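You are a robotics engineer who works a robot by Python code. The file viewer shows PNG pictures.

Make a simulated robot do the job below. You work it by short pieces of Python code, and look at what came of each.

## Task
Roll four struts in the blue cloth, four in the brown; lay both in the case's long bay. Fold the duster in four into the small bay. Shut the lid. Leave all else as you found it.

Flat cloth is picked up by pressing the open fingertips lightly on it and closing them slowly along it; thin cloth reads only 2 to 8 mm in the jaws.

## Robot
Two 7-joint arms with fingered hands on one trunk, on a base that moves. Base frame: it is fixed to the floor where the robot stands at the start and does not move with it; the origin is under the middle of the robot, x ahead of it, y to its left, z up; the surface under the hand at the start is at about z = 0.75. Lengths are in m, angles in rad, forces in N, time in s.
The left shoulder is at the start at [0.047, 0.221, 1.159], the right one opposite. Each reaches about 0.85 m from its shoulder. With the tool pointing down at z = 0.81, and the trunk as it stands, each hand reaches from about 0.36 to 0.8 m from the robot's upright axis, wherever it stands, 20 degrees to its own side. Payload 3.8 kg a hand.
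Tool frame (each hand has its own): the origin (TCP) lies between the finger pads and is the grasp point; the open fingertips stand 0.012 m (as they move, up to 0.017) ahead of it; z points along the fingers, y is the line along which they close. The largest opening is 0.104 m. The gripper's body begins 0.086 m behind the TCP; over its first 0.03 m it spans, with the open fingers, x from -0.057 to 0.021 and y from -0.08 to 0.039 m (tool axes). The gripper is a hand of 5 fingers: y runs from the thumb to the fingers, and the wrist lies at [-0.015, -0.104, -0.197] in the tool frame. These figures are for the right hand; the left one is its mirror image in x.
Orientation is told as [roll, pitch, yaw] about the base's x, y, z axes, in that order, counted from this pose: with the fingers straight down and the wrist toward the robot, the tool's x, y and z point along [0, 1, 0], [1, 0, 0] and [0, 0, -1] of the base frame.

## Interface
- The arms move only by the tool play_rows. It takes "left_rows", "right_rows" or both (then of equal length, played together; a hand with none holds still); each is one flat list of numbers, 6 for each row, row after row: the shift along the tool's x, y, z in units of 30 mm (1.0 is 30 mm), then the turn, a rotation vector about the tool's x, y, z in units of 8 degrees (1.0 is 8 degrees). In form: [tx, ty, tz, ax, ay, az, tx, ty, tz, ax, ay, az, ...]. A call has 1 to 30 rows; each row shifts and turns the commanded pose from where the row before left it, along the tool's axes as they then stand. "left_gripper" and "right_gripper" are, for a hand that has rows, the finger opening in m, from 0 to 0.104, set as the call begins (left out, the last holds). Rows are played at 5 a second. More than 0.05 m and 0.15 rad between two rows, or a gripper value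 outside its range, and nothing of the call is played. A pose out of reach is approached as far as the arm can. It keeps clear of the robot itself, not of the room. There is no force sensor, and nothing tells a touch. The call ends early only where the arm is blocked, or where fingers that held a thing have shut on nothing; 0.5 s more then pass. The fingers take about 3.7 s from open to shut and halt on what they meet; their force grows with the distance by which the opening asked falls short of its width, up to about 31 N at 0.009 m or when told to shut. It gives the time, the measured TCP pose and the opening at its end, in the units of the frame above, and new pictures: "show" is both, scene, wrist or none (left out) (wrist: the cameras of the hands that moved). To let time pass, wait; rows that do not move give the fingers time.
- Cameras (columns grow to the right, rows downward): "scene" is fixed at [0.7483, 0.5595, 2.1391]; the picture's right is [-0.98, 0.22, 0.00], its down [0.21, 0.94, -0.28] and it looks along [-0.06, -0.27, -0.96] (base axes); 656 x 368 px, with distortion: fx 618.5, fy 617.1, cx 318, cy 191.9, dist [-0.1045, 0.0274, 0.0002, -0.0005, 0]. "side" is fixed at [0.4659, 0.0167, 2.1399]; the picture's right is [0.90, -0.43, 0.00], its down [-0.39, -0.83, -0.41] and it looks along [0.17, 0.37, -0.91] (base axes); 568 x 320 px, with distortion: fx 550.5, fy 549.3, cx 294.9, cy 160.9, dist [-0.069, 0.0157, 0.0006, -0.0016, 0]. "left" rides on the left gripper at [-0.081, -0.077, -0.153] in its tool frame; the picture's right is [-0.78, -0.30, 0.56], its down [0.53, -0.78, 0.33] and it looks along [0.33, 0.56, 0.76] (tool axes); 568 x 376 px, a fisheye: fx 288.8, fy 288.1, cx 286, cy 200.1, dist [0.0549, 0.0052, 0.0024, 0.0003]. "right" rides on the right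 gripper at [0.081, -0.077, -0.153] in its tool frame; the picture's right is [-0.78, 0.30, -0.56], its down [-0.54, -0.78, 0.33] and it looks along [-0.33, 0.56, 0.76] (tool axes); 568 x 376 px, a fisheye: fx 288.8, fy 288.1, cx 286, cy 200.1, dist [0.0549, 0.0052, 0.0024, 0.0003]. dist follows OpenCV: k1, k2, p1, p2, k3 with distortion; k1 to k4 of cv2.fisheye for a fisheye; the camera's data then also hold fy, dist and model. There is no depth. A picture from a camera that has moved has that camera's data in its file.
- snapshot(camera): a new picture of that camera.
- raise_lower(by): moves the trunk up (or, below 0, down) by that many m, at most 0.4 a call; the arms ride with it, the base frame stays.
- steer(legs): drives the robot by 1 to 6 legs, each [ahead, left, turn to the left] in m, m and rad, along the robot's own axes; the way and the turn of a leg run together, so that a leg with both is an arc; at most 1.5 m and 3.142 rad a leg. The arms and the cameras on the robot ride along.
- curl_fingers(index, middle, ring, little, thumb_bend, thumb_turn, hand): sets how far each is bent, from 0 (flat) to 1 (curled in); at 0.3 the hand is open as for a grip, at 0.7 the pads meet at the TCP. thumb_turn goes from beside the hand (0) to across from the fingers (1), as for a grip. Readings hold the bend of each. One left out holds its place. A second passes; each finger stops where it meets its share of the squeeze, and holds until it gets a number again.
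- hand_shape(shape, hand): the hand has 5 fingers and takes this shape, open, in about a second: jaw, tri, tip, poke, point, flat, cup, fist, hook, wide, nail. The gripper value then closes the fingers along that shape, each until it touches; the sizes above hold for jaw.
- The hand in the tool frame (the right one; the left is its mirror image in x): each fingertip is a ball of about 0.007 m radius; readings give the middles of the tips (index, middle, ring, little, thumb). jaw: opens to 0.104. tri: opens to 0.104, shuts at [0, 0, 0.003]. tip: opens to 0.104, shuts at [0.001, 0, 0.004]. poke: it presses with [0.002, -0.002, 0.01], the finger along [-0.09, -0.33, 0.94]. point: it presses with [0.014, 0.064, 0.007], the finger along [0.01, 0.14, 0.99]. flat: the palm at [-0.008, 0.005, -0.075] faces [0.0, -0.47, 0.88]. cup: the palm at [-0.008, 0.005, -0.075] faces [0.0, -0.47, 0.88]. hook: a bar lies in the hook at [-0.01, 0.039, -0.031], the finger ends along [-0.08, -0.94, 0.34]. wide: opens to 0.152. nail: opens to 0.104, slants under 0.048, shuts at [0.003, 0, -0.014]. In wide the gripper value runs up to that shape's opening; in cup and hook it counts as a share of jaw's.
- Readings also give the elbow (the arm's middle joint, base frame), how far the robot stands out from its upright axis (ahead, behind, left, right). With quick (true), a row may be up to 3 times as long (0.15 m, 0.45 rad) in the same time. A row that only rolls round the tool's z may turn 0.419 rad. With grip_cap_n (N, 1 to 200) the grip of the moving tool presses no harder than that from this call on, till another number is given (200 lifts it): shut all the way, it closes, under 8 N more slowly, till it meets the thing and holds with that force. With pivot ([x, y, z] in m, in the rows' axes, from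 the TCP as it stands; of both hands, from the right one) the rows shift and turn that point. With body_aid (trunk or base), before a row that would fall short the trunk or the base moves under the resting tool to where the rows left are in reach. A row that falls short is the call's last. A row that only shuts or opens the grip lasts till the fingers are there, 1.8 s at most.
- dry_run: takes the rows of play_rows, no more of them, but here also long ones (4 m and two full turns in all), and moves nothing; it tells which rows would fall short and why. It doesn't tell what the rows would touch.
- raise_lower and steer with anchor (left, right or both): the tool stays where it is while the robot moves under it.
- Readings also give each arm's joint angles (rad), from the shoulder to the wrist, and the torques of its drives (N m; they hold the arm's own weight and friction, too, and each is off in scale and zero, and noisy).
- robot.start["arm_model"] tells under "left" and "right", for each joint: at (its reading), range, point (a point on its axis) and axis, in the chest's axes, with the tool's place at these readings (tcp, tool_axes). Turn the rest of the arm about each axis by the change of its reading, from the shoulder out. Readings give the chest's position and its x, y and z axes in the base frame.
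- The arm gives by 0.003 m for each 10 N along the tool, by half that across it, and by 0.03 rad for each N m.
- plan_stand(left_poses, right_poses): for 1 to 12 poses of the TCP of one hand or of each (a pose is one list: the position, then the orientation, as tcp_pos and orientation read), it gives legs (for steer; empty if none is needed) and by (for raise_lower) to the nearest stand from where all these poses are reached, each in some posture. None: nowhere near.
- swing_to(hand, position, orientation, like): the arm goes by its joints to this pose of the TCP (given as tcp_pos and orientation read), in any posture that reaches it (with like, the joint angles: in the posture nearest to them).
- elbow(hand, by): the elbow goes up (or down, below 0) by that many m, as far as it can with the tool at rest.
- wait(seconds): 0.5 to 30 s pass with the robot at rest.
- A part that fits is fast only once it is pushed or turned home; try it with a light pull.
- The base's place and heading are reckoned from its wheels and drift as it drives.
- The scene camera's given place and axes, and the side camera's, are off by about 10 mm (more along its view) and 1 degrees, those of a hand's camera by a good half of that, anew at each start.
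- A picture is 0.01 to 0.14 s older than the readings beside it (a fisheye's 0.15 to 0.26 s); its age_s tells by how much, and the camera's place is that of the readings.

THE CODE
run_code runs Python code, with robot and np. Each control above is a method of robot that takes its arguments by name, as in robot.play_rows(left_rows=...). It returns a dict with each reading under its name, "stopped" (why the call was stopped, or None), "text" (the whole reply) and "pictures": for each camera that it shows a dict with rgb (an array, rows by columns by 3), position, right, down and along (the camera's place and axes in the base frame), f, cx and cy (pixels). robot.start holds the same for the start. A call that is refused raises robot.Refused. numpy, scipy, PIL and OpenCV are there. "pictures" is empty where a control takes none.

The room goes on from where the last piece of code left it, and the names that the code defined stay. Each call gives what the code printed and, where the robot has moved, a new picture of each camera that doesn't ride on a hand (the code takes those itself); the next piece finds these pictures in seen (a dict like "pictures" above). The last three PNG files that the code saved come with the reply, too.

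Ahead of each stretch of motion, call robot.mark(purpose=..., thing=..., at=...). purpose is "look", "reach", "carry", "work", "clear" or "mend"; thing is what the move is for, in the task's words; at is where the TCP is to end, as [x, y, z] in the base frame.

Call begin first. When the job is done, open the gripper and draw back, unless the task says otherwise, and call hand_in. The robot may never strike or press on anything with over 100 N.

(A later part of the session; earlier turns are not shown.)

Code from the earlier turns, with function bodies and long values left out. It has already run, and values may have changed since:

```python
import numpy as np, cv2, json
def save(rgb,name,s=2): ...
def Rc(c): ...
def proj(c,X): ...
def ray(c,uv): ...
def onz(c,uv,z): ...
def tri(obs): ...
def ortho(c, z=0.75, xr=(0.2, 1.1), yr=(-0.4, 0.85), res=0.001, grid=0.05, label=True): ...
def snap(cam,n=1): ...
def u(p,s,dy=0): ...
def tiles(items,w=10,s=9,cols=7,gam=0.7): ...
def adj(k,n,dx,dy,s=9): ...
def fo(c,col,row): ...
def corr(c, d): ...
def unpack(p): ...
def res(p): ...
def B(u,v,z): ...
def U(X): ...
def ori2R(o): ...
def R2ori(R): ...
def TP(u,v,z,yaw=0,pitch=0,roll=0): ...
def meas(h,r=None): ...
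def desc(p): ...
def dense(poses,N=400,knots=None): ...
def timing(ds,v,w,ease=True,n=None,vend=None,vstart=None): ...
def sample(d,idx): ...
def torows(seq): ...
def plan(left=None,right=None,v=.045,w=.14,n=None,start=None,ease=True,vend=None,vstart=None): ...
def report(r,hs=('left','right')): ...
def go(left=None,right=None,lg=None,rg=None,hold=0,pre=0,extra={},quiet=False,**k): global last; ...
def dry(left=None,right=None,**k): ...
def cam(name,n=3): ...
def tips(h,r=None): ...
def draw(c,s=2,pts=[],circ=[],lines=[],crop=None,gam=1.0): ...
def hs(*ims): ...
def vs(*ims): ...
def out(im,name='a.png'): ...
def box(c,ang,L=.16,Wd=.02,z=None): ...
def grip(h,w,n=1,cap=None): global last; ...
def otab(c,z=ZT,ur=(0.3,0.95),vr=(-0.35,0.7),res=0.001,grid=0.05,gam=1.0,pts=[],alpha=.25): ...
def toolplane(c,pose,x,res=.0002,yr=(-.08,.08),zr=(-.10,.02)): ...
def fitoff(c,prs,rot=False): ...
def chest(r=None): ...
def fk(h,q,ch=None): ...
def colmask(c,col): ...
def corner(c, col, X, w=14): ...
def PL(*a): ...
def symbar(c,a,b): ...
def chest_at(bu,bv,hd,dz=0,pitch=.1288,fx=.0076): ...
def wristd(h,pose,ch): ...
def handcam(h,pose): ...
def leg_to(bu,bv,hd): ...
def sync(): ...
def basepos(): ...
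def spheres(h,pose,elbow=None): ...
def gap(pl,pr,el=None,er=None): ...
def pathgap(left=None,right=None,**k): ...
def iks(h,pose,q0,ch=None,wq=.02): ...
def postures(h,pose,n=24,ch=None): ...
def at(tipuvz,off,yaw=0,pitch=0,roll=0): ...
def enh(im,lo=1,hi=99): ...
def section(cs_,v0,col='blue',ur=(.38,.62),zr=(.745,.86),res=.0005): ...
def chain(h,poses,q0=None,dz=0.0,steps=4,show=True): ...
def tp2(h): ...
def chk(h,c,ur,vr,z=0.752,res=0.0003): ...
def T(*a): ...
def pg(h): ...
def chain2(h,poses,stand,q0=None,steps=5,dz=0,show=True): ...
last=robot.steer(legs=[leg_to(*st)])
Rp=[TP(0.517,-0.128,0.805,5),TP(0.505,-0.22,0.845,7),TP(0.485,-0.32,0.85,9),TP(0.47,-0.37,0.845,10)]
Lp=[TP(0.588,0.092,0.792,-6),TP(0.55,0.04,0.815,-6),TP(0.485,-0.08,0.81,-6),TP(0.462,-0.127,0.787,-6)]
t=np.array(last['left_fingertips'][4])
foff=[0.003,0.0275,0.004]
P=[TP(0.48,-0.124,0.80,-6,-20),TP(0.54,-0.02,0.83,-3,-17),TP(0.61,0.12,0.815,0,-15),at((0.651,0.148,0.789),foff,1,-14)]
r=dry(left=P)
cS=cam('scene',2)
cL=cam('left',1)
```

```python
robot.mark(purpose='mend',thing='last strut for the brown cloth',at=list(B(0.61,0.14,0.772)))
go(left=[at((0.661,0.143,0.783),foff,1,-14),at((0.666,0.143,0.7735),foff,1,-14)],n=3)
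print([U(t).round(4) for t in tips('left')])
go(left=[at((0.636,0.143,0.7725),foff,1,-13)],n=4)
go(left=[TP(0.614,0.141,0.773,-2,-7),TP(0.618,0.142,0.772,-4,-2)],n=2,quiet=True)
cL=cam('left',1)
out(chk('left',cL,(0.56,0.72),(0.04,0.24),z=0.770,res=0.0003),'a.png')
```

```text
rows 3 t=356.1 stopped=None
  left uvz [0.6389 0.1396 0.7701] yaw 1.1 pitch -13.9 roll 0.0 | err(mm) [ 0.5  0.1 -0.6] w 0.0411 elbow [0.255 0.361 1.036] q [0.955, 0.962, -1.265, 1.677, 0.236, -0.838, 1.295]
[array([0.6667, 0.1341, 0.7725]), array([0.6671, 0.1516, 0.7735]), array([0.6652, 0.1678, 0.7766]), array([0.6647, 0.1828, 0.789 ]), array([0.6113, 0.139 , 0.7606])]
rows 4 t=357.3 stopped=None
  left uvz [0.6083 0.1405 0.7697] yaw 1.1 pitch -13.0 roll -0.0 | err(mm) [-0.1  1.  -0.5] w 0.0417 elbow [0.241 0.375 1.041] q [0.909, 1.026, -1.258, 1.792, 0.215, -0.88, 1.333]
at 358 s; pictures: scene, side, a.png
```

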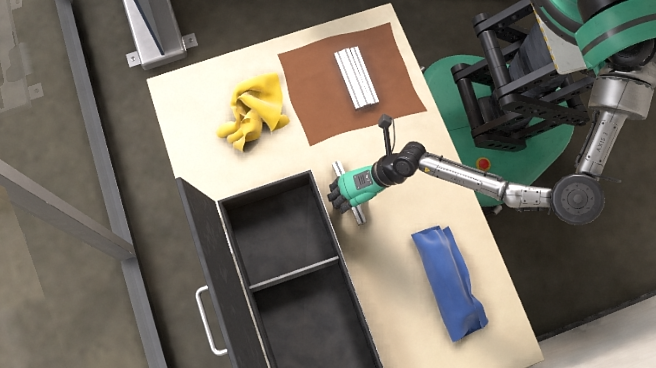

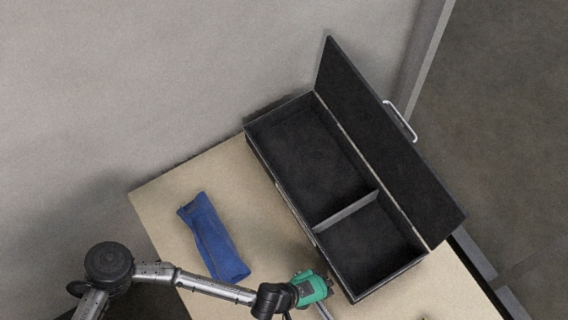

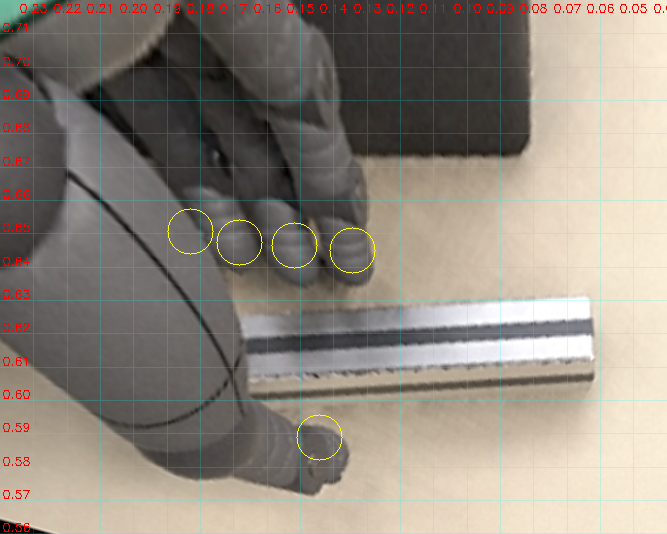

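```python
robot.mark(purpose='carry',thing='last strut for the brown cloth',at=list(B(0.507,-0.128,0.79)))
go(left=[TP(0.619,0.1425,0.768,-7,0)],n=1,quiet=True)
go(left=[TP(0.619,0.1425,0.768,-7,0)],lg=0.0,n=6,extra={'grip_cap_n':20})
assert pg('left')[0]>0.025
Lp=[TP(0.615,0.138,0.795,-7),TP(0.575,0.04,0.83,-8),TP(0.52,-0.095,0.825,-10),TP(0.507,-0.128,0.80,-10.5)]
Rp=[TP(0.47,-0.37,0.845,10),TP(0.46,-0.365,0.84,10),TP(0.44,-0.36,0.835,10),TP(0.43,-0.355,0.83,10)]
print(pathgap(left=Lp,right=Rp)); r=dry(left=Lp,right=Rp); assert 'every row' in r['text']
go(left=Lp,right=Rp,rg=0.034,v=0.04)
cL=cam('left',1); cS=cam('scene',2)
out(hs(otab(cS,0.785,(0.36,0.60),(-0.28,0.02),0.0004,0.02,gam=1.3),otab(cL,0.772,(0.42,0.58),(-0.24,-0.02),0.0004,0.02,gam=1.3),otab(cL,0.802,(0.42,0.58),(-0.24,-0.02),0.0004,0.02,gam=1.3)),'a.png')
```

```text
rows 6 t=361.4 stopped=None
  left uvz [0.619  0.1435 0.7669] yaw -6.9 pitch 0.0 roll 0.0 | err(mm) [-0.   1.  -1.1] w 0.012 elbow [0.266 0.364 1.057] q [1.087, 0.983, -1.328, 1.62, 0.724, -0.829, 0.871]
((0.074, (12, 12)), 11)
11 rows: every row is in reach
left fingertips at the last pose, as now bent (base frame): [[0.533, -0.078, 0.795], [0.532, -0.062, 0.796], [0.53, -0.044, 0.799], [0.532, -0.03, 0.812], [0.503, -0.071, 0.797]]
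right fingertips at the last pose, as now bent (base frame): [[0.5, -0.29, 0.826], [0.504, -0.306, 0.826], [0.51, -0.321, 0.83], [0.516, -0.336, 0.842], [0.431, -0.316, 0.827]]
rows 11 t=364.0 stopped=None
  left uvz [ 0.5066 -0.1278  0.7994] yaw -10.4 pitch 0.1 roll -0.1 | err(mm) [-0.4  0.2 -0.6] w 0.012 elbow [0.332 0.226 1.013] q [1.131, 0.438, -1.433, 1.789, 0.429, -1.368, 1.304]
  right uvz [ 0.4306 -0.3553  0.8297] yaw 9.9 pitch 0.1 roll 0.1 | err(mm) [ 0.6 -0.3 -0.3] w 0.0354 elbow [ 0.075 -0.574  1.12 ] q [1.056, 1.415, -1.332, 2.21, 0.798, -0.794, 0.782]
at 364 s; pictures: scene, side, a.png
```

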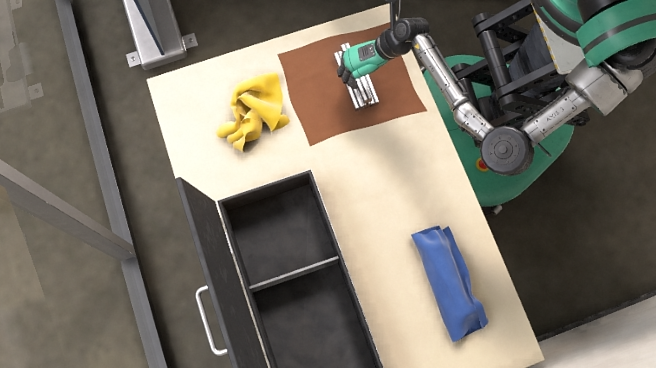

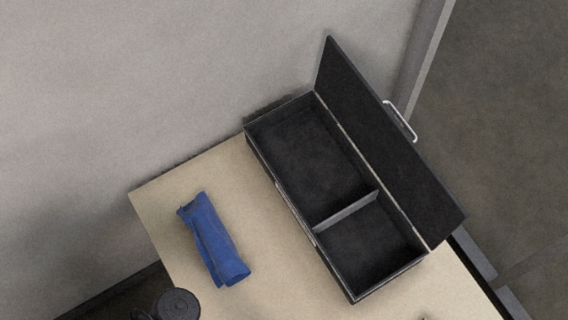

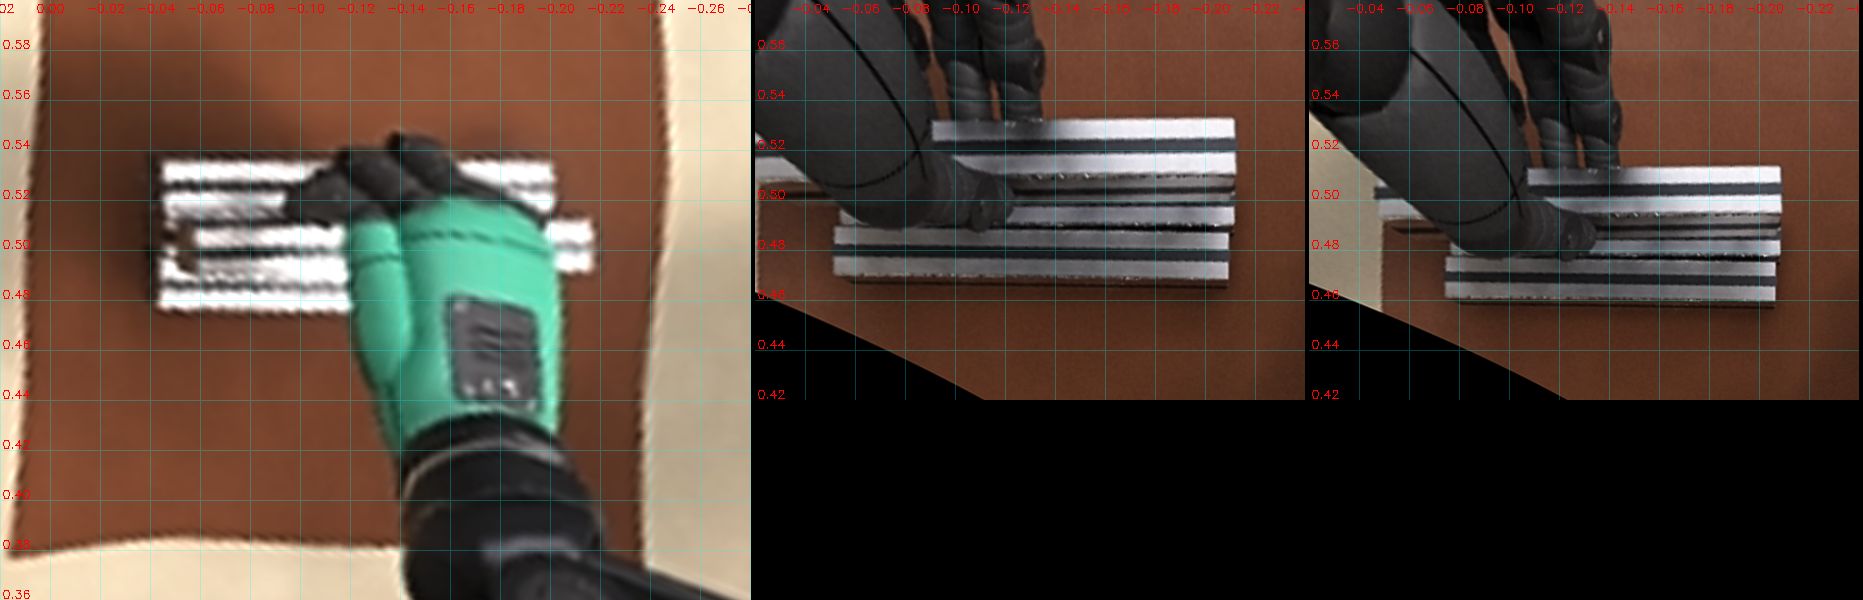

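```python
go(left=[TP(0.502,-0.127,0.7892,-11.2)],n=2)
go(left=[TP(0.501,-0.127,0.7895,-11.2)],lg=0.034,n=4,quiet=True)
robot.mark(purpose='reach',thing='brown cloth',at=list(B(0.3975,-0.023,0.758)))
Lp=[TP(0.50,-0.125,0.815,-11),TP(0.455,-0.07,0.825,-12,-0.5),TP(0.405,-0.028,0.797,-12,-1),TP(0.3975,-0.023,0.771,-12,-1)]
Rp=[TP(0.428,-0.35,0.83,10),TP(0.41,-0.29,0.82,11),TP(0.397,-0.235,0.797,12,-0.5),TP(0.3945,-0.225,0.771,12,-0.5)]
print(pathgap(left=Lp,right=Rp)); r=dry(left=Lp,right=Rp); assert 'every row' in r['text']
go(left=Lp,right=Rp,v=0.028)
cL=cam('left',1); cR=cam('right',2); cS=cam('scene',1)
out(hs(chk('left',cL,(0.34,0.49),(-0.10,0.04)),chk('right',cR,(0.34,0.49),(-0.29,-0.15)),otab(cS,0.78,(0.34,0.68),(-0.28,0.04),0.0006,0.02,gam=1.2)),'a.png')
```

```text
rows 2 t=364.8 stopped=None
  left uvz [ 0.5022 -0.1265  0.7889] yaw -11.1 pitch 0.1 roll -0.1 | err(mm) [ 0.2  0.5 -0.3] w 0.012 elbow [0.329 0.229 1.008] q [1.112, 0.445, -1.445, 1.789, 0.408, -1.347, 1.304]
((0.024, (12, 12)), 8)
8 rows: every row is in reach
left fingertips at the last pose, as now bent (base frame): [[0.421, 0.013, 0.767], [0.423, 0.03, 0.767], [0.425, 0.046, 0.771], [0.428, 0.061, 0.783], [0.373, 0.024, 0.767]]
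right fingertips at the last pose, as now bent (base frame): [[0.438, -0.167, 0.767], [0.443, -0.183, 0.767], [0.449, -0.198, 0.771], [0.456, -0.213, 0.783], [0.393, -0.188, 0.767]]
rows 9 t=369.0 stopped=None
  left uvz [ 0.3972 -0.0218  0.7708] yaw -11.8 pitch -0.7 roll 0.0 | err(mm) [-0.3  1.2 -0.2] w 0.0333 elbow [0.264 0.339 1.016] q [0.956, 0.86, -1.545, 2.272, 0.197, -1.356, 1.442]
  right uvz [ 0.3946 -0.2248  0.7703] yaw 12.0 pitch -0.4 roll 0.2 | err(mm) [ 0.1  0.2 -0.7] w 0.0354 elbow [ 0.136 -0.539  1.048] q [0.934, 1.075, -1.457, 2.264, 0.33, -1.028, 1.145]
at 369 s; pictures: scene, side, a.png
```

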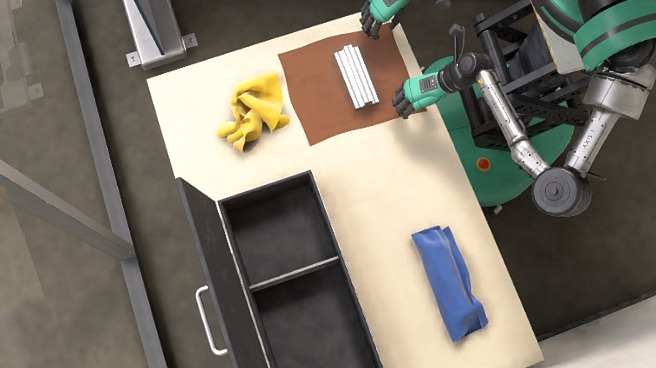

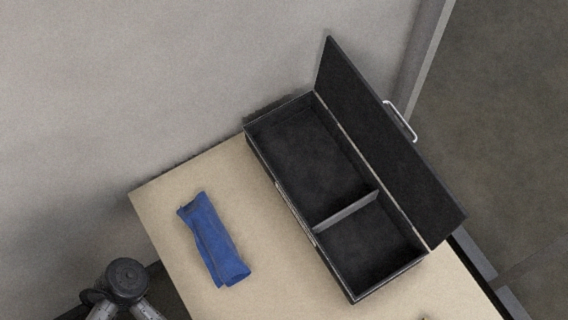

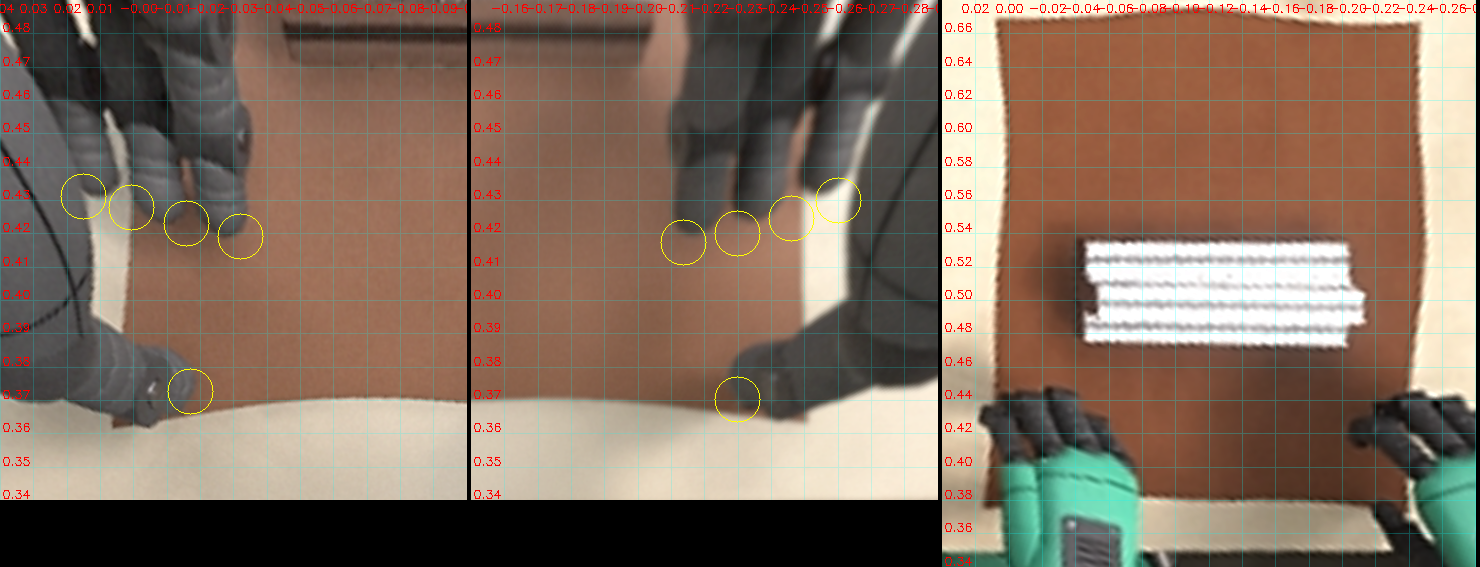

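```python
go(left=[TP(0.3935,-0.023,0.7572,-13,-1.0)],right=[TP(0.3925,-0.225,0.7575,13,-0.5)],n=2)
go(left=[TP(0.406,-0.024,0.7572,-13,-1.0)],right=[TP(0.405,-0.224,0.7575,13,-0.5)],lg=0.0,rg=0.0,n=7,extra={'grip_cap_n':20})
print(pg('left'),pg('right'))
cL=cam('left',1); cR=cam('right',1)
out(hs(draw(cL,1.5,gam=0.8),draw(cR,1.5,gam=0.8)),'a.png')
if min(pg('left')[0],pg('right')[0])>0.009:
    robot.mark(purpose='work',thing='brown cloth',at=list(B(0.52,-0.024,0.808)))
    path=[(0.416,0.781),(0.439,0.803),(0.471,0.815),(0.50,0.813),(0.52,0.808)]
    Lp=[TP(u_,-0.026,z,-14,0) for u_,z in path]; Rp=[TP(u_-0.001,-0.224,z,14,0) for u_,z in path]
    print(pathgap(left=Lp,right=Rp)); r=dry(left=Lp,right=Rp); assert 'every row' in r['text']
    go(left=Lp,right=Rp,v=0.016)
    print(pg('left'),pg('right'))
    cL=cam('left',1); cR=cam('right',1); cS=cam('scene',1)
    out(hs(draw(cL,1.5,gam=0.8),draw(cR,1.5,gam=0.8)),'b.png')
    out(otab(cS,0.78,(0.34,0.70),(-0.28,0.04),0.0005,0.02,gam=1.1),'c.png')
```

```text
rows 2 t=369.9 stopped=None
  left uvz [ 0.3934 -0.0228  0.7611] yaw -12.9 pitch -0.8 roll -0.2 | err(mm) [-0.1  0.2  3.9] w 0.0339 elbow [0.262 0.339 1.013] q [0.939, 0.859, -1.559, 2.257, 0.171, -1.323, 1.438]
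  right uvz [ 0.3935 -0.2239  0.7611] yaw 13.0 pitch -0.7 roll 0.2 | err(mm) [1.  1.1 3.6] w 0.0357 elbow [ 0.136 -0.539  1.045] q [0.915, 1.072, -1.466, 2.241, 0.305, -0.993, 1.138]
rows 7 t=371.9 stopped=None
  left uvz [ 0.4043 -0.0241  0.762 ] yaw -13.0 pitch -0.7 roll -0.4 | err(mm) [-1.7 -0.1  4.8] w 0.0 elbow [0.265 0.337 1.014] q [0.951, 0.853, -1.541, 2.229, 0.202, -1.302, 1.417]
  right uvz [ 0.4053 -0.2226  0.7621] yaw 13.2 pitch -0.7 roll -0.1 | err(mm) [0.3 1.4 4.6] w 0.0 elbow [ 0.143 -0.535  1.043] q [0.932, 1.044, -1.456, 2.208, 0.337, -0.995, 1.112]
(np.float64(0.0114), np.float64(0.0111)) (np.float64(0.0149), np.float64(0.0108))
((0.026, (12, 12)), 0)
6 rows: every row is in reach
left fingertips at the last pose, as now bent (base frame): [[0.519, 0.026, 0.805], [0.521, 0.042, 0.803], [0.524, 0.059, 0.807], [0.528, 0.074, 0.82], [0.51, 0.034, 0.803]]
right fingertips at the last pose, as now bent (base frame): [[0.542, -0.158, 0.802], [0.547, -0.175, 0.803], [0.55, -0.191, 0.807], [0.557, -0.206, 0.819], [0.533, -0.168, 0.803]]
rows 10 t=374.5 stopped=None
  left uvz [ 0.5196 -0.0252  0.8083] yaw -13.8 pitch 0.1 roll -0.2 | err(mm) [-0.4  0.8  0.3] w 0.0 elbow [0.301 0.318 1.044] q [1.148, 0.784, -1.422, 1.965, 0.534, -1.19, 1.173]
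  right uvz [ 0.519  -0.2229  0.808 ] yaw 14.2 pitch 0.1 roll 0.1 | err(mm) [0.  1.1 0. ] w 0.0 elbow [ 0.204 -0.506  1.054] q [1.155, 0.86, -1.391, 1.895, 0.695, -0.981, 0.845]
(np.float64(0.0085), np.float64(0.0102)) (np.float64(0.0073), np.float64(0.0072))
at 375 s; pictures: scene, side, a.png, b.png, c.png
```

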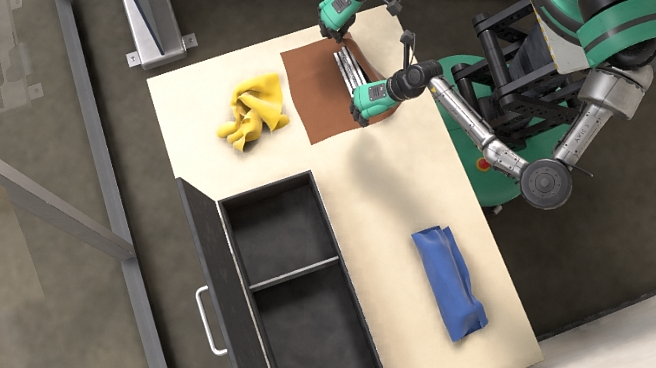

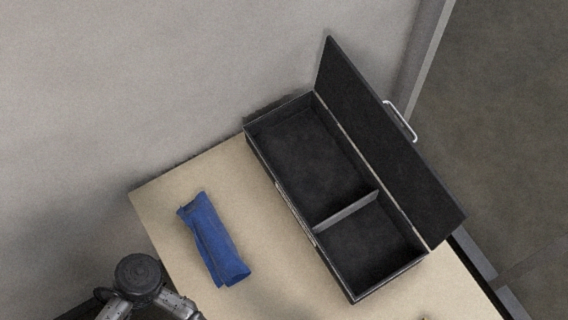

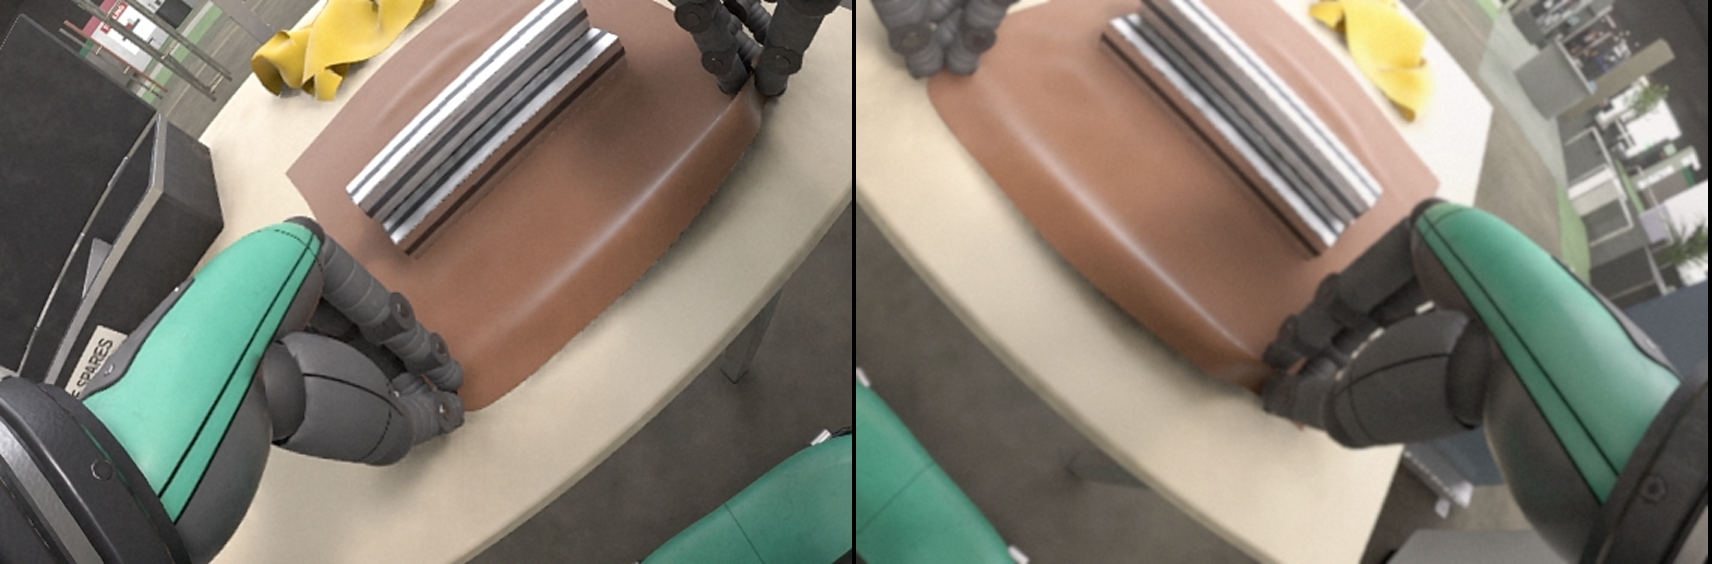

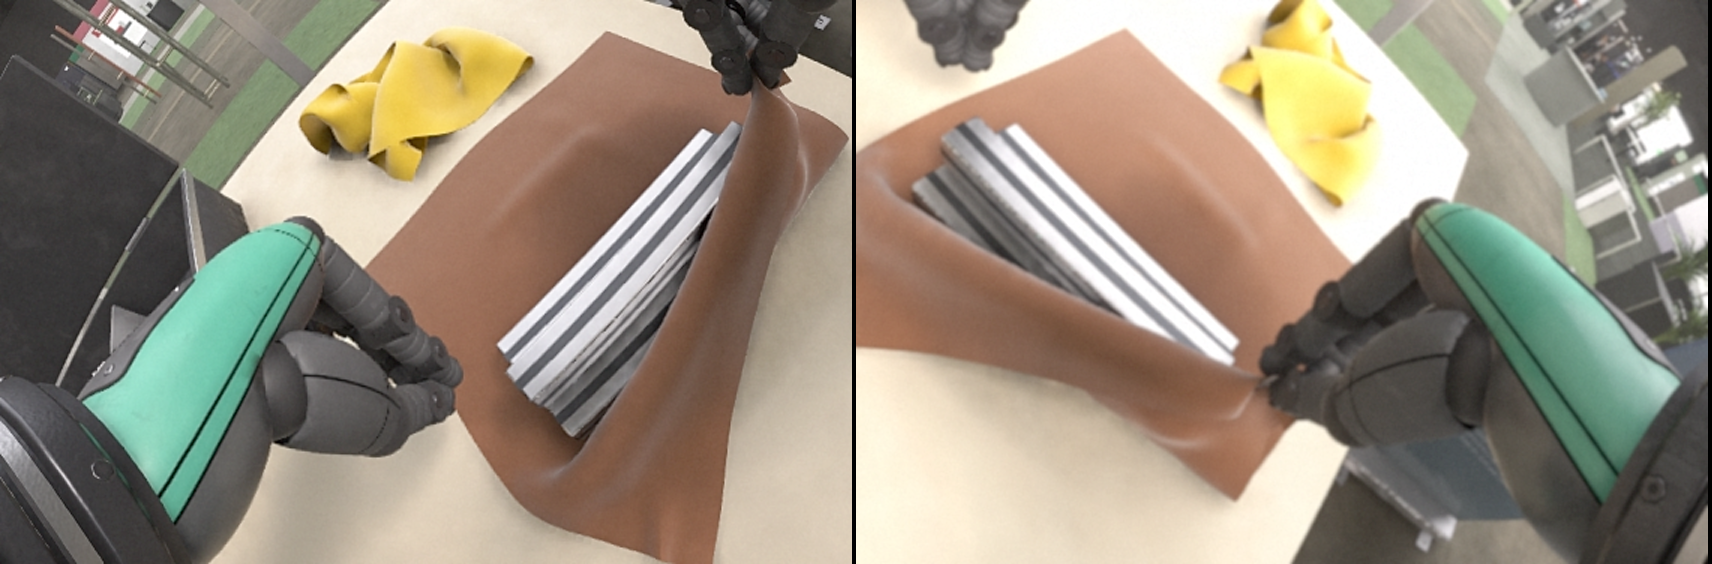

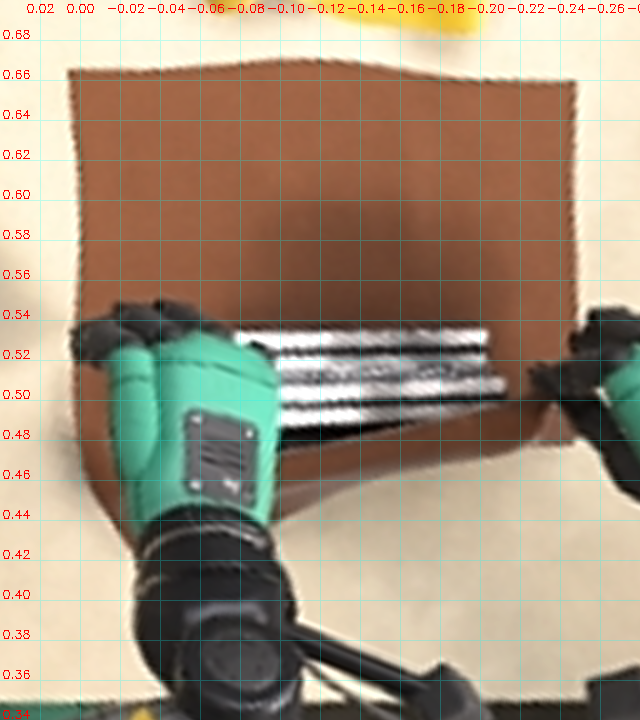

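```python
robot.mark(purpose='mend',thing='brown cloth',at=list(B(0.40,-0.04,0.758)))
Lp=[TP(0.48,-0.022,0.822,-16,0),TP(0.435,-0.02,0.817,-20,0),TP(0.41,-0.02,0.80,-22,-0.5)]
Rp=[TP(0.478,-0.224,0.812,14,0),TP(0.437,-0.224,0.797,14,0),TP(0.413,-0.224,0.775,14,0)]
print(pathgap(left=Lp,right=Rp)); r=dry(left=Lp,right=Rp); assert 'every row' in r['text']
go(left=Lp,right=Rp,lg=0.046,n=8)
print(pg('right'))
cL=cam('left',2); cR=cam('right',2); cS=cam('scene',2)
out(hs(draw(cL,1.5,gam=0.8),draw(cR,1.5,gam=0.8)),'b.png')
out(hs(chk('left',cL,(0.33,0.50),(-0.13,0.04)),otab(cS,0.755,(0.33,0.70),(-0.28,0.04),0.0006,0.02,gam=1.1)),'a.png')
```

```text
((0.026, (12, 12)), 0)
6 rows: every row is in reach
left fingertips at the last pose, as now bent (base frame): [[0.409, 0.018, 0.796], [0.416, 0.035, 0.796], [0.421, 0.051, 0.799], [0.427, 0.065, 0.812], [0.404, 0.029, 0.797]]
right fingertips at the last pose, as now bent (base frame): [[0.434, -0.169, 0.771], [0.441, -0.188, 0.771], [0.445, -0.203, 0.775], [0.451, -0.217, 0.787], [0.429, -0.181, 0.772]]
rows 8 t=376.7 stopped=None
  left uvz [ 0.4099 -0.0191  0.8004] yaw -21.9 pitch -0.4 roll -0.2 | err(mm) [-0.1  0.9  0.4] w 0.0468 elbow [0.265 0.356 1.042] q [1.045, 0.946, -1.51, 2.313, 0.358, -1.218, 1.243]
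  right uvz [ 0.4129 -0.2235  0.7747] yaw 14.2 pitch 0.0 roll 0.2 | err(mm) [-0.1  0.5 -0.3] w 0.0 elbow [ 0.146 -0.536  1.047] q [0.962, 1.049, -1.431, 2.213, 0.415, -1.0, 1.056]
(np.float64(0.0073), np.float64(0.0072))
at 377 s; pictures: scene, side, b.png, a.png
```

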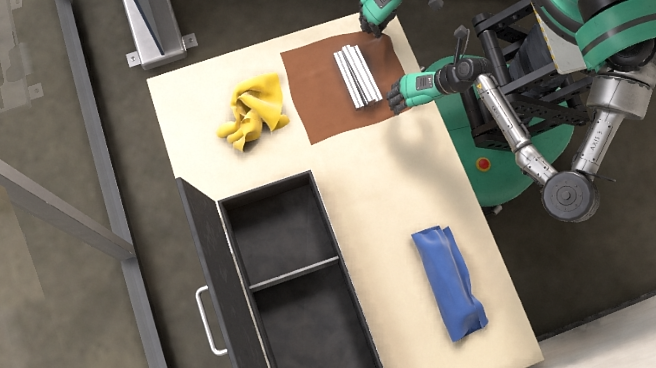

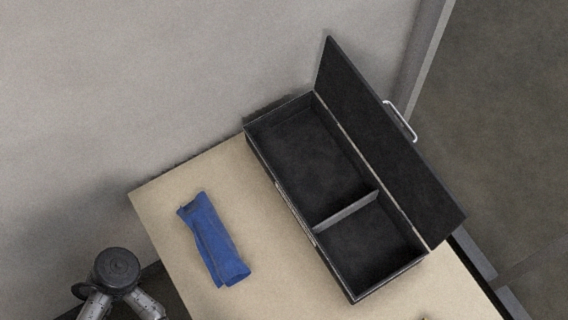

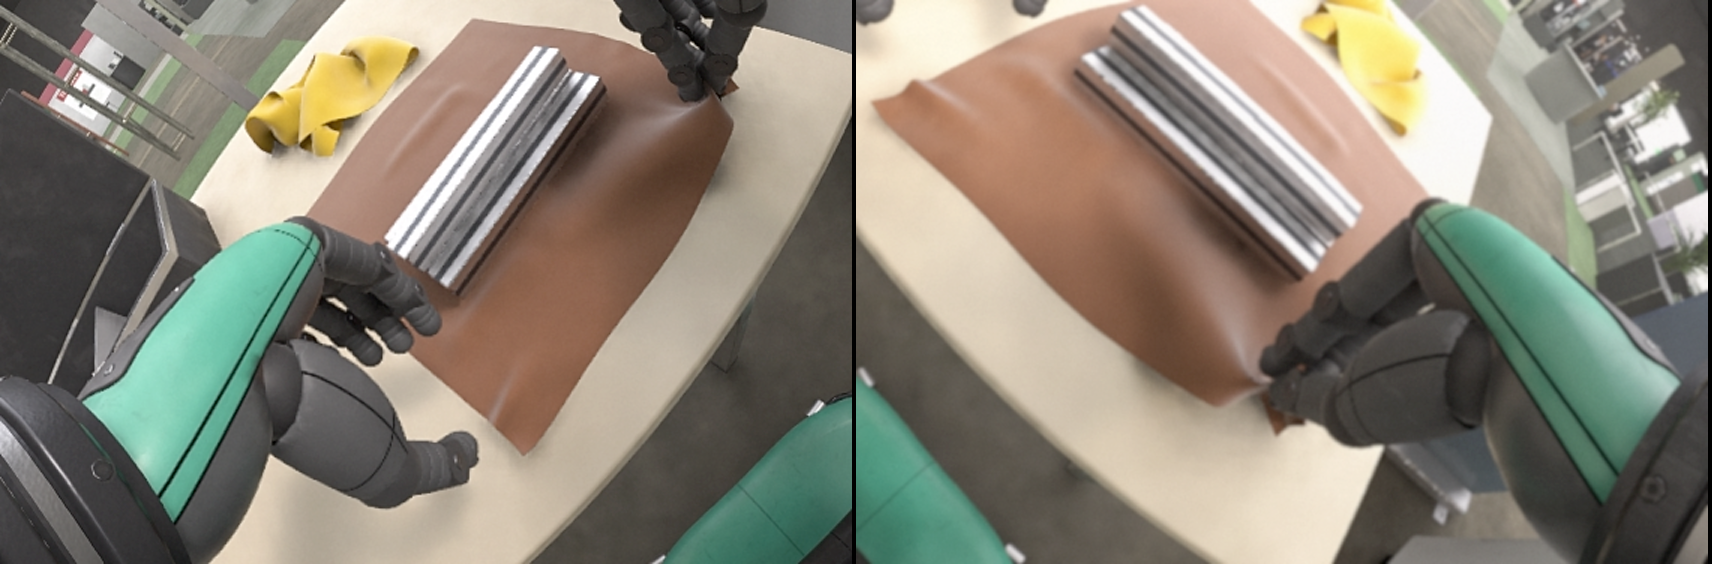

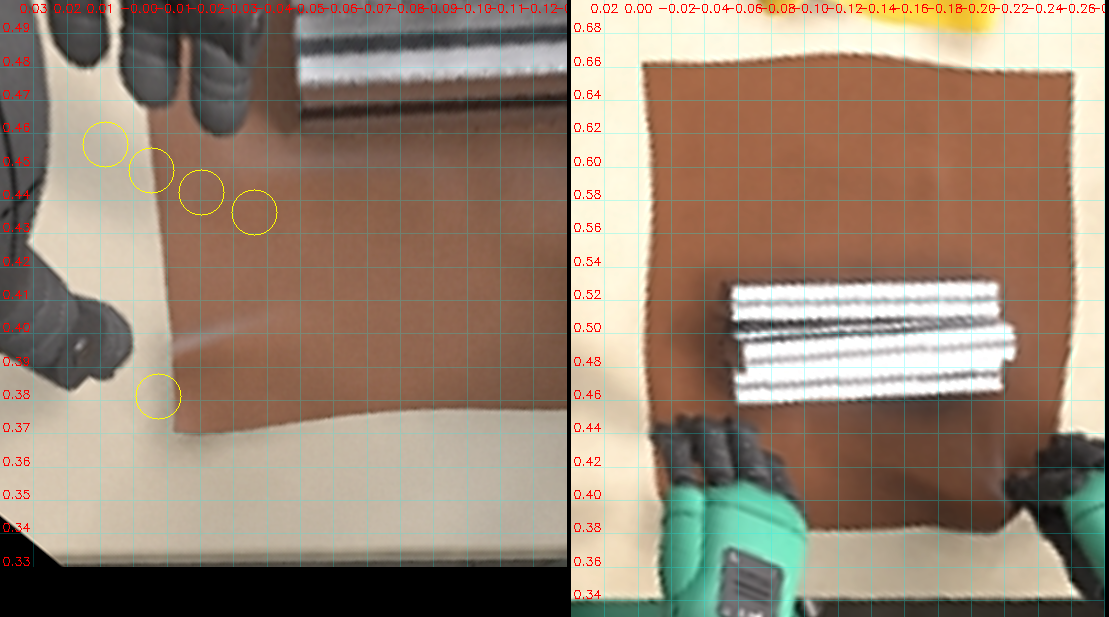

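```python
Lp=[TP(0.406,-0.039,0.78,-21,-1),TP(0.4035,-0.0445,0.767,-20,-1),TP(0.4035,-0.0445,0.7572,-20,-1)]
Rp=[TP(0.413,-0.224,0.775,18,0),TP(0.413,-0.224,0.775,21,0),TP(0.413,-0.224,0.775,22,0)]
print(pathgap(left=Lp,right=Rp)); r=dry(left=Lp,right=Rp); assert 'every row' in r['text']
go(left=Lp,right=Rp,lg=0.041,n=5)
go(left=[TP(0.410,-0.0455,0.7572,-20,-1)],lg=0.0,n=9,extra={'grip_cap_n':20})
print(pg('left'),pg('right'))
go(left=[TP(0.416,-0.0455,0.776,-20,0)],n=2)
print(pg('left'),pg('right'))
cL=cam('left',1); cR=cam('right',2)
out(hs(draw(cL,1.5,gam=0.8),draw(cR,1.5,gam=0.8)),'b.png')
```

```text
((0.032, (12, 12)), 3)
4 rows: every row is in reach
left fingertips at the last pose, as now bent (base frame): [[0.434, -0.013, 0.754], [0.438, 0.004, 0.754], [0.442, 0.019, 0.758], [0.448, 0.034, 0.77], [0.376, 0.008, 0.754]]
right fingertips at the last pose, as now bent (base frame): [[0.433, -0.169, 0.771], [0.443, -0.187, 0.771], [0.448, -0.201, 0.775], [0.457, -0.215, 0.787], [0.43, -0.181, 0.772]]
rows 5 t=378.0 stopped=None
  left uvz [ 0.4035 -0.0441  0.7608] yaw -20.0 pitch -0.9 roll -0.2 | err(mm) [-0.   0.4  3.6] w 0.0423 elbow [0.271 0.33  1.012] q [0.965, 0.82, -1.55, 2.206, 0.218, -1.239, 1.321]
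  right uvz [ 0.4131 -0.2232  0.7746] yaw 22.1 pitch 0.0 roll 0.0 | err(mm) [ 0.1  0.8 -0.4] w 0.0 elbow [ 0.145 -0.54   1.058] q [1.019, 1.075, -1.478, 2.192, 0.503, -0.888, 0.904]
rows 9 t=382.5 stopped=None
  left uvz [ 0.4092 -0.0453  0.7607] yaw -20.1 pitch -1.1 roll -0.2 | err(mm) [-0.8  0.2  3.5] w 0.0 elbow [0.272 0.328 1.012] q [0.969, 0.817, -1.543, 2.19, 0.225, -1.229, 1.314]
(np.float64(0.0068), np.float64(0.0012)) (np.float64(0.0079), np.float64(0.0078))
rows 2 t=383.3 stopped=None
  left uvz [ 0.4157 -0.0448  0.7758] yaw -20.1 pitch 0.1 roll -0.2 | err(mm) [-0.3  0.7 -0.2] w 0.0 elbow [0.277 0.329 1.018] q [1.0, 0.819, -1.51, 2.203, 0.305, -1.253, 1.278]
(np.float64(0.0064), np.float64(0.0012)) (np.float64(0.0079), np.float64(0.0078))
at 383 s; pictures: scene, side, b.png
```

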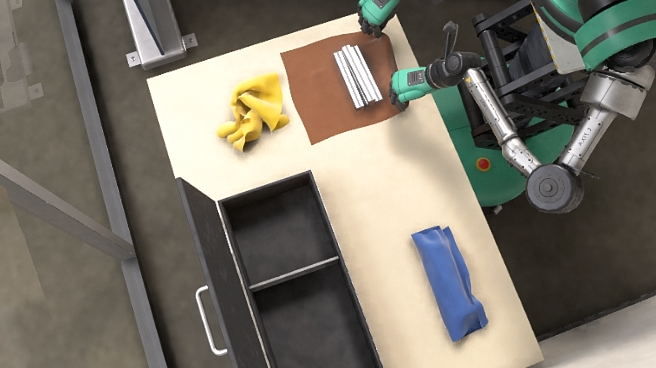

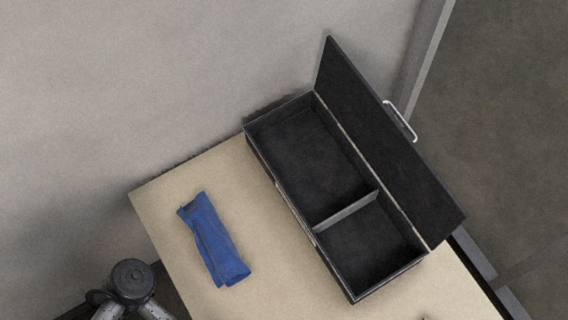

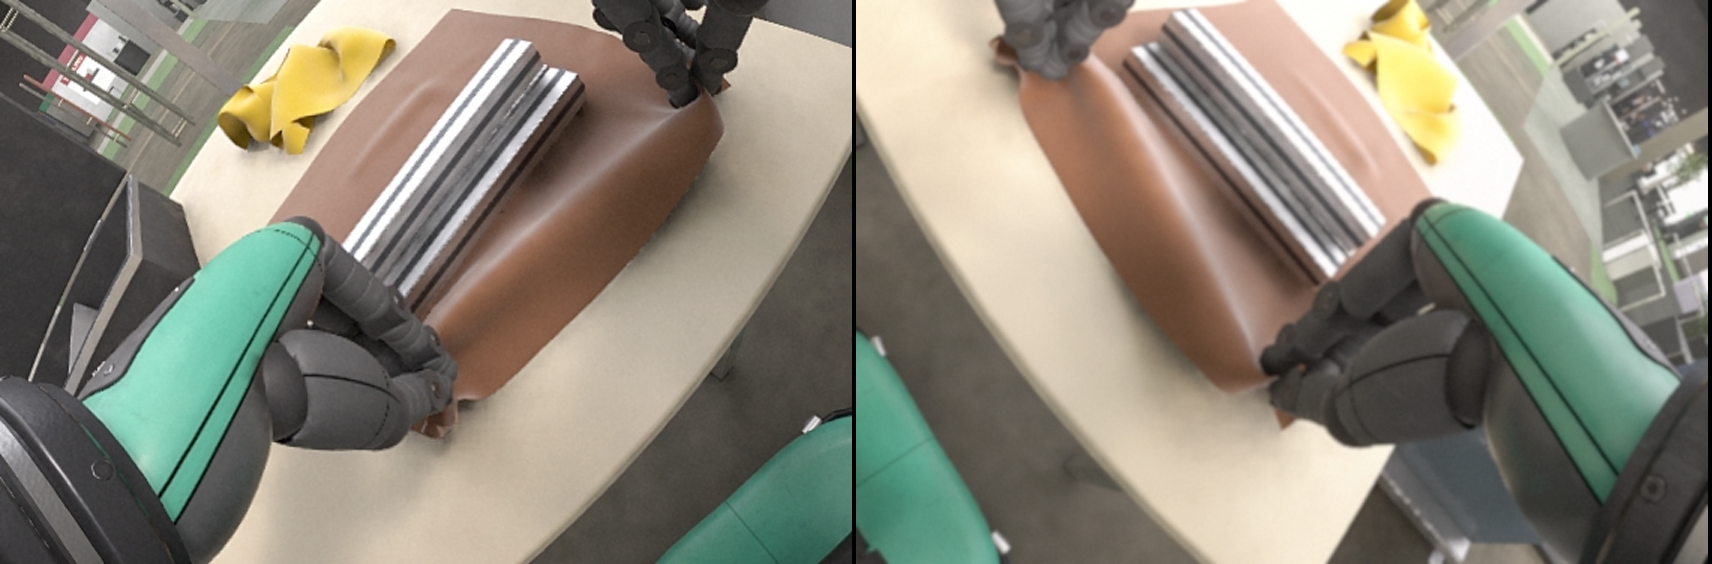

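```python
robot.mark(purpose='work',thing='brown cloth',at=list(B(0.512,-0.0455,0.81)))
path=[(0.427,0.792),(0.448,0.807),(0.476,0.814),(0.498,0.813),(0.512,0.81)]
Lp=[TP(u_,-0.0455,z,-20,0) for u_,z in path]; Rp=[TP(u_+0.001*i-0.002,-0.223,z,22,0) for i,(u_,z) in enumerate(path)]
r=dry(left=Lp,right=Rp); assert 'every row' in r['text']
go(left=Lp,right=Rp,v=0.014)
print(pg('left'),pg('right'))
cL=cam('left',1); cR=cam('right',1); cS=cam('scene',1)
out(hs(draw(cL,1.5,gam=0.8),draw(cR,1.5,gam=0.8)),'b.png')
out(otab(cS,0.78,(0.34,0.70),(-0.28,0.04),0.0005,0.02,gam=1.1),'c.png')
```

```text
6 rows: every row is in reach
left fingertips at the last pose, as now bent (base frame): [[0.518, 0.005, 0.806], [0.515, 0.021, 0.806], [0.52, 0.037, 0.809], [0.526, 0.053, 0.822], [0.512, 0.013, 0.808]]
right fingertips at the last pose, as now bent (base frame): [[0.534, -0.157, 0.805], [0.543, -0.175, 0.805], [0.549, -0.189, 0.809], [0.557, -0.203, 0.821], [0.531, -0.169, 0.806]]
rows 9 t=385.6 stopped=None
  left uvz [ 0.5122 -0.0445  0.8106] yaw -20.1 pitch 0.1 roll -0.2 | err(mm) [0.2 1.  0.6] w 0.0 elbow [0.306 0.313 1.043] q [1.157, 0.763, -1.426, 1.969, 0.562, -1.154, 1.087]
  right uvz [ 0.515  -0.2223  0.8092] yaw 22.0 pitch 0.1 roll -0.1 | err(mm) [ 1.   0.7 -0.8] w 0.0 elbow [ 0.202 -0.512  1.062] q [1.192, 0.89, -1.422, 1.894, 0.799, -0.897, 0.679]
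(np.float64(0.0064), np.float64(0.0012)) (np.float64(0.0079), np.float64(0.0078))
at 386 s; pictures: scene, side, b.png, c.png
```

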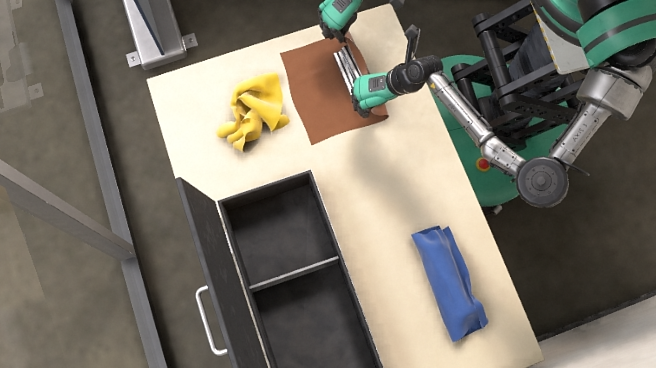

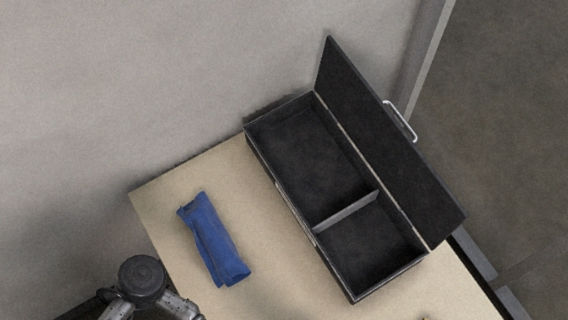

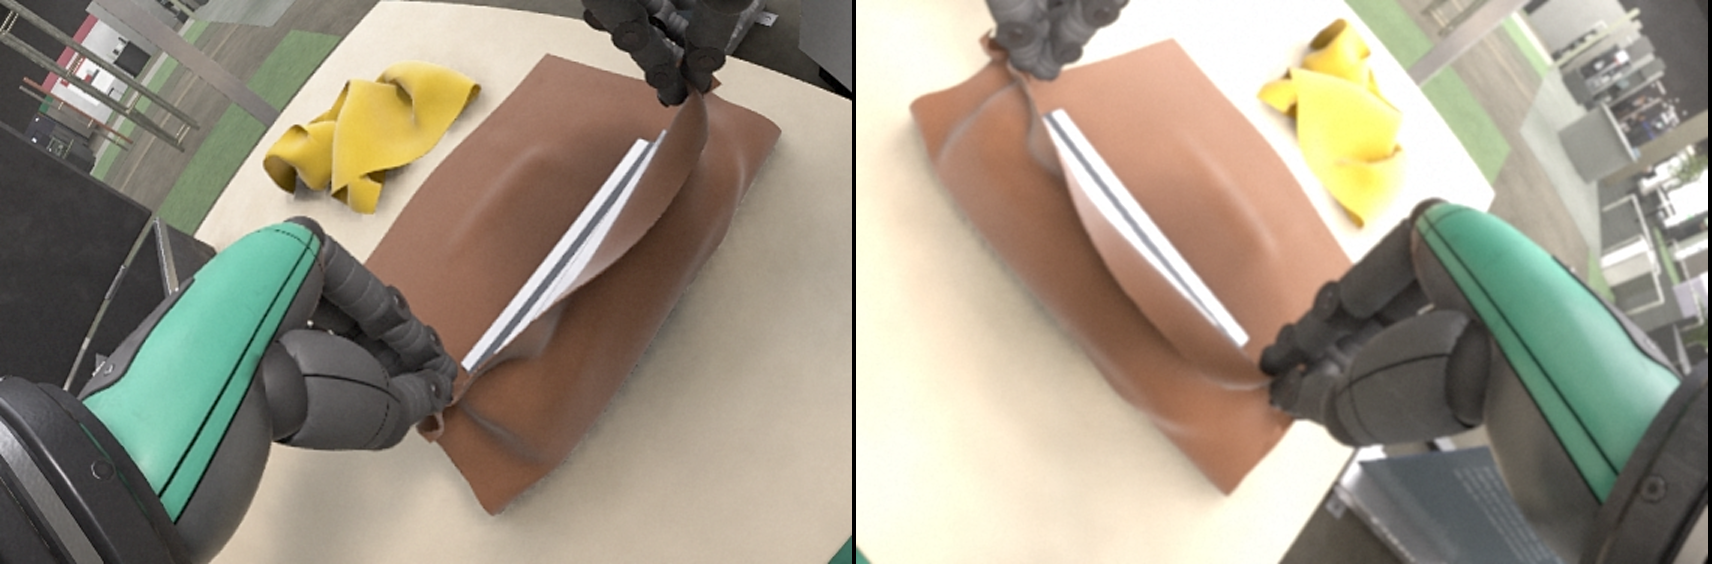

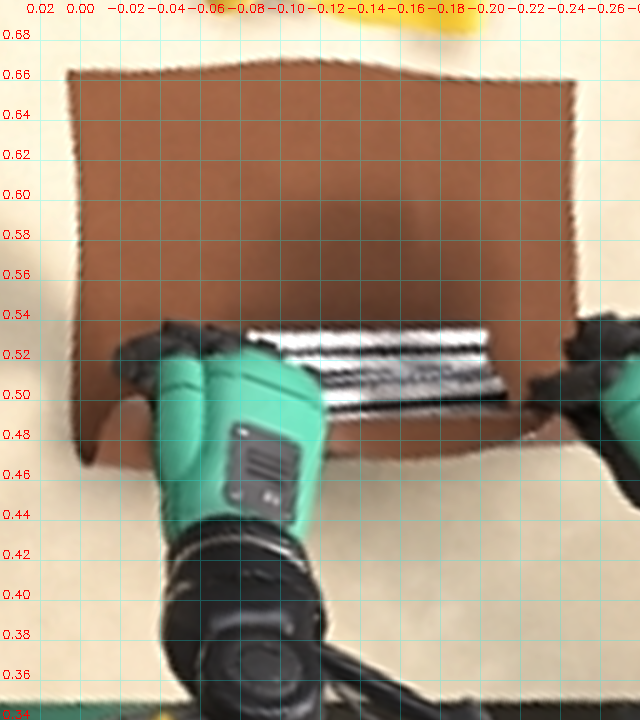

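```python
go(left=[TP(0.524,-0.037,0.808,-18,0),TP(0.537,-0.031,0.802,-17,0)],right=[TP(0.526,-0.224,0.807,20,0),TP(0.538,-0.225,0.801,18,0)],n=5)
print(pg('left'),pg('right'))
cL0=cam('left',1); cR0=cam('right',1)
go(left=[TP(0.548,-0.031,0.795,-16,0),TP(0.563,-0.031,0.784,-16,0),TP(0.578,-0.031,0.776,-15,0)],right=[TP(0.549,-0.225,0.794,17,0),TP(0.564,-0.225,0.784,16,0),TP(0.579,-0.225,0.776,15,0)],lg=0.014,rg=0.014,n=6)
cL=cam('left',1); cR=cam('right',1); cS=cam('scene',1)
out(vs(hs(draw(cL0,1.5,gam=0.8),draw(cR0,1.5,gam=0.8)),hs(draw(cL,1.5,gam=0.8),draw(cR,1.5,gam=0.8))),'b.png')
out(otab(cS,0.78,(0.34,0.70),(-0.28,0.04),0.0005,0.02,gam=1.1),'c.png')
```

```text
rows 5 t=388.4 stopped=None
  left uvz [ 0.5374 -0.0299  0.8019] yaw -17.1 pitch 0.1 roll -0.2 | err(mm) [ 0.4  1.1 -0.1] w 0.0 elbow [0.306 0.313 1.041] q [1.152, 0.757, -1.41, 1.888, 0.571, -1.122, 1.077]
  right uvz [ 0.5385 -0.2243  0.8008] yaw 18.0 pitch 0.0 roll -0.2 | err(mm) [ 0.5  0.7 -0.2] w 0.0 elbow [ 0.213 -0.499  1.054] q [1.183, 0.826, -1.41, 1.799, 0.764, -0.908, 0.724]
(np.float64(0.0064), np.float64(0.0012)) (np.float64(0.0079), np.float64(0.0078))
rows 6 t=390.1 stopped=None
  left uvz [ 0.5782 -0.0299  0.7756] yaw -15.1 pitch -0.1 roll -0.2 | err(mm) [ 0.2  1.1 -0.4] w 0.0123 elbow [0.314 0.291 1.031] q [1.138, 0.672, -1.403, 1.686, 0.565, -1.04, 1.037]
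  right uvz [ 0.5796 -0.2243  0.7756] yaw 15.5 pitch 0.3 roll -0.1 | err(mm) [ 0.6  0.7 -0.4] w 0.0162 elbow [ 0.237 -0.472  1.041] q [1.176, 0.698, -1.405, 1.578, 0.777, -0.862, 0.684]
at 390 s; pictures: scene, side, b.png, c.png
```

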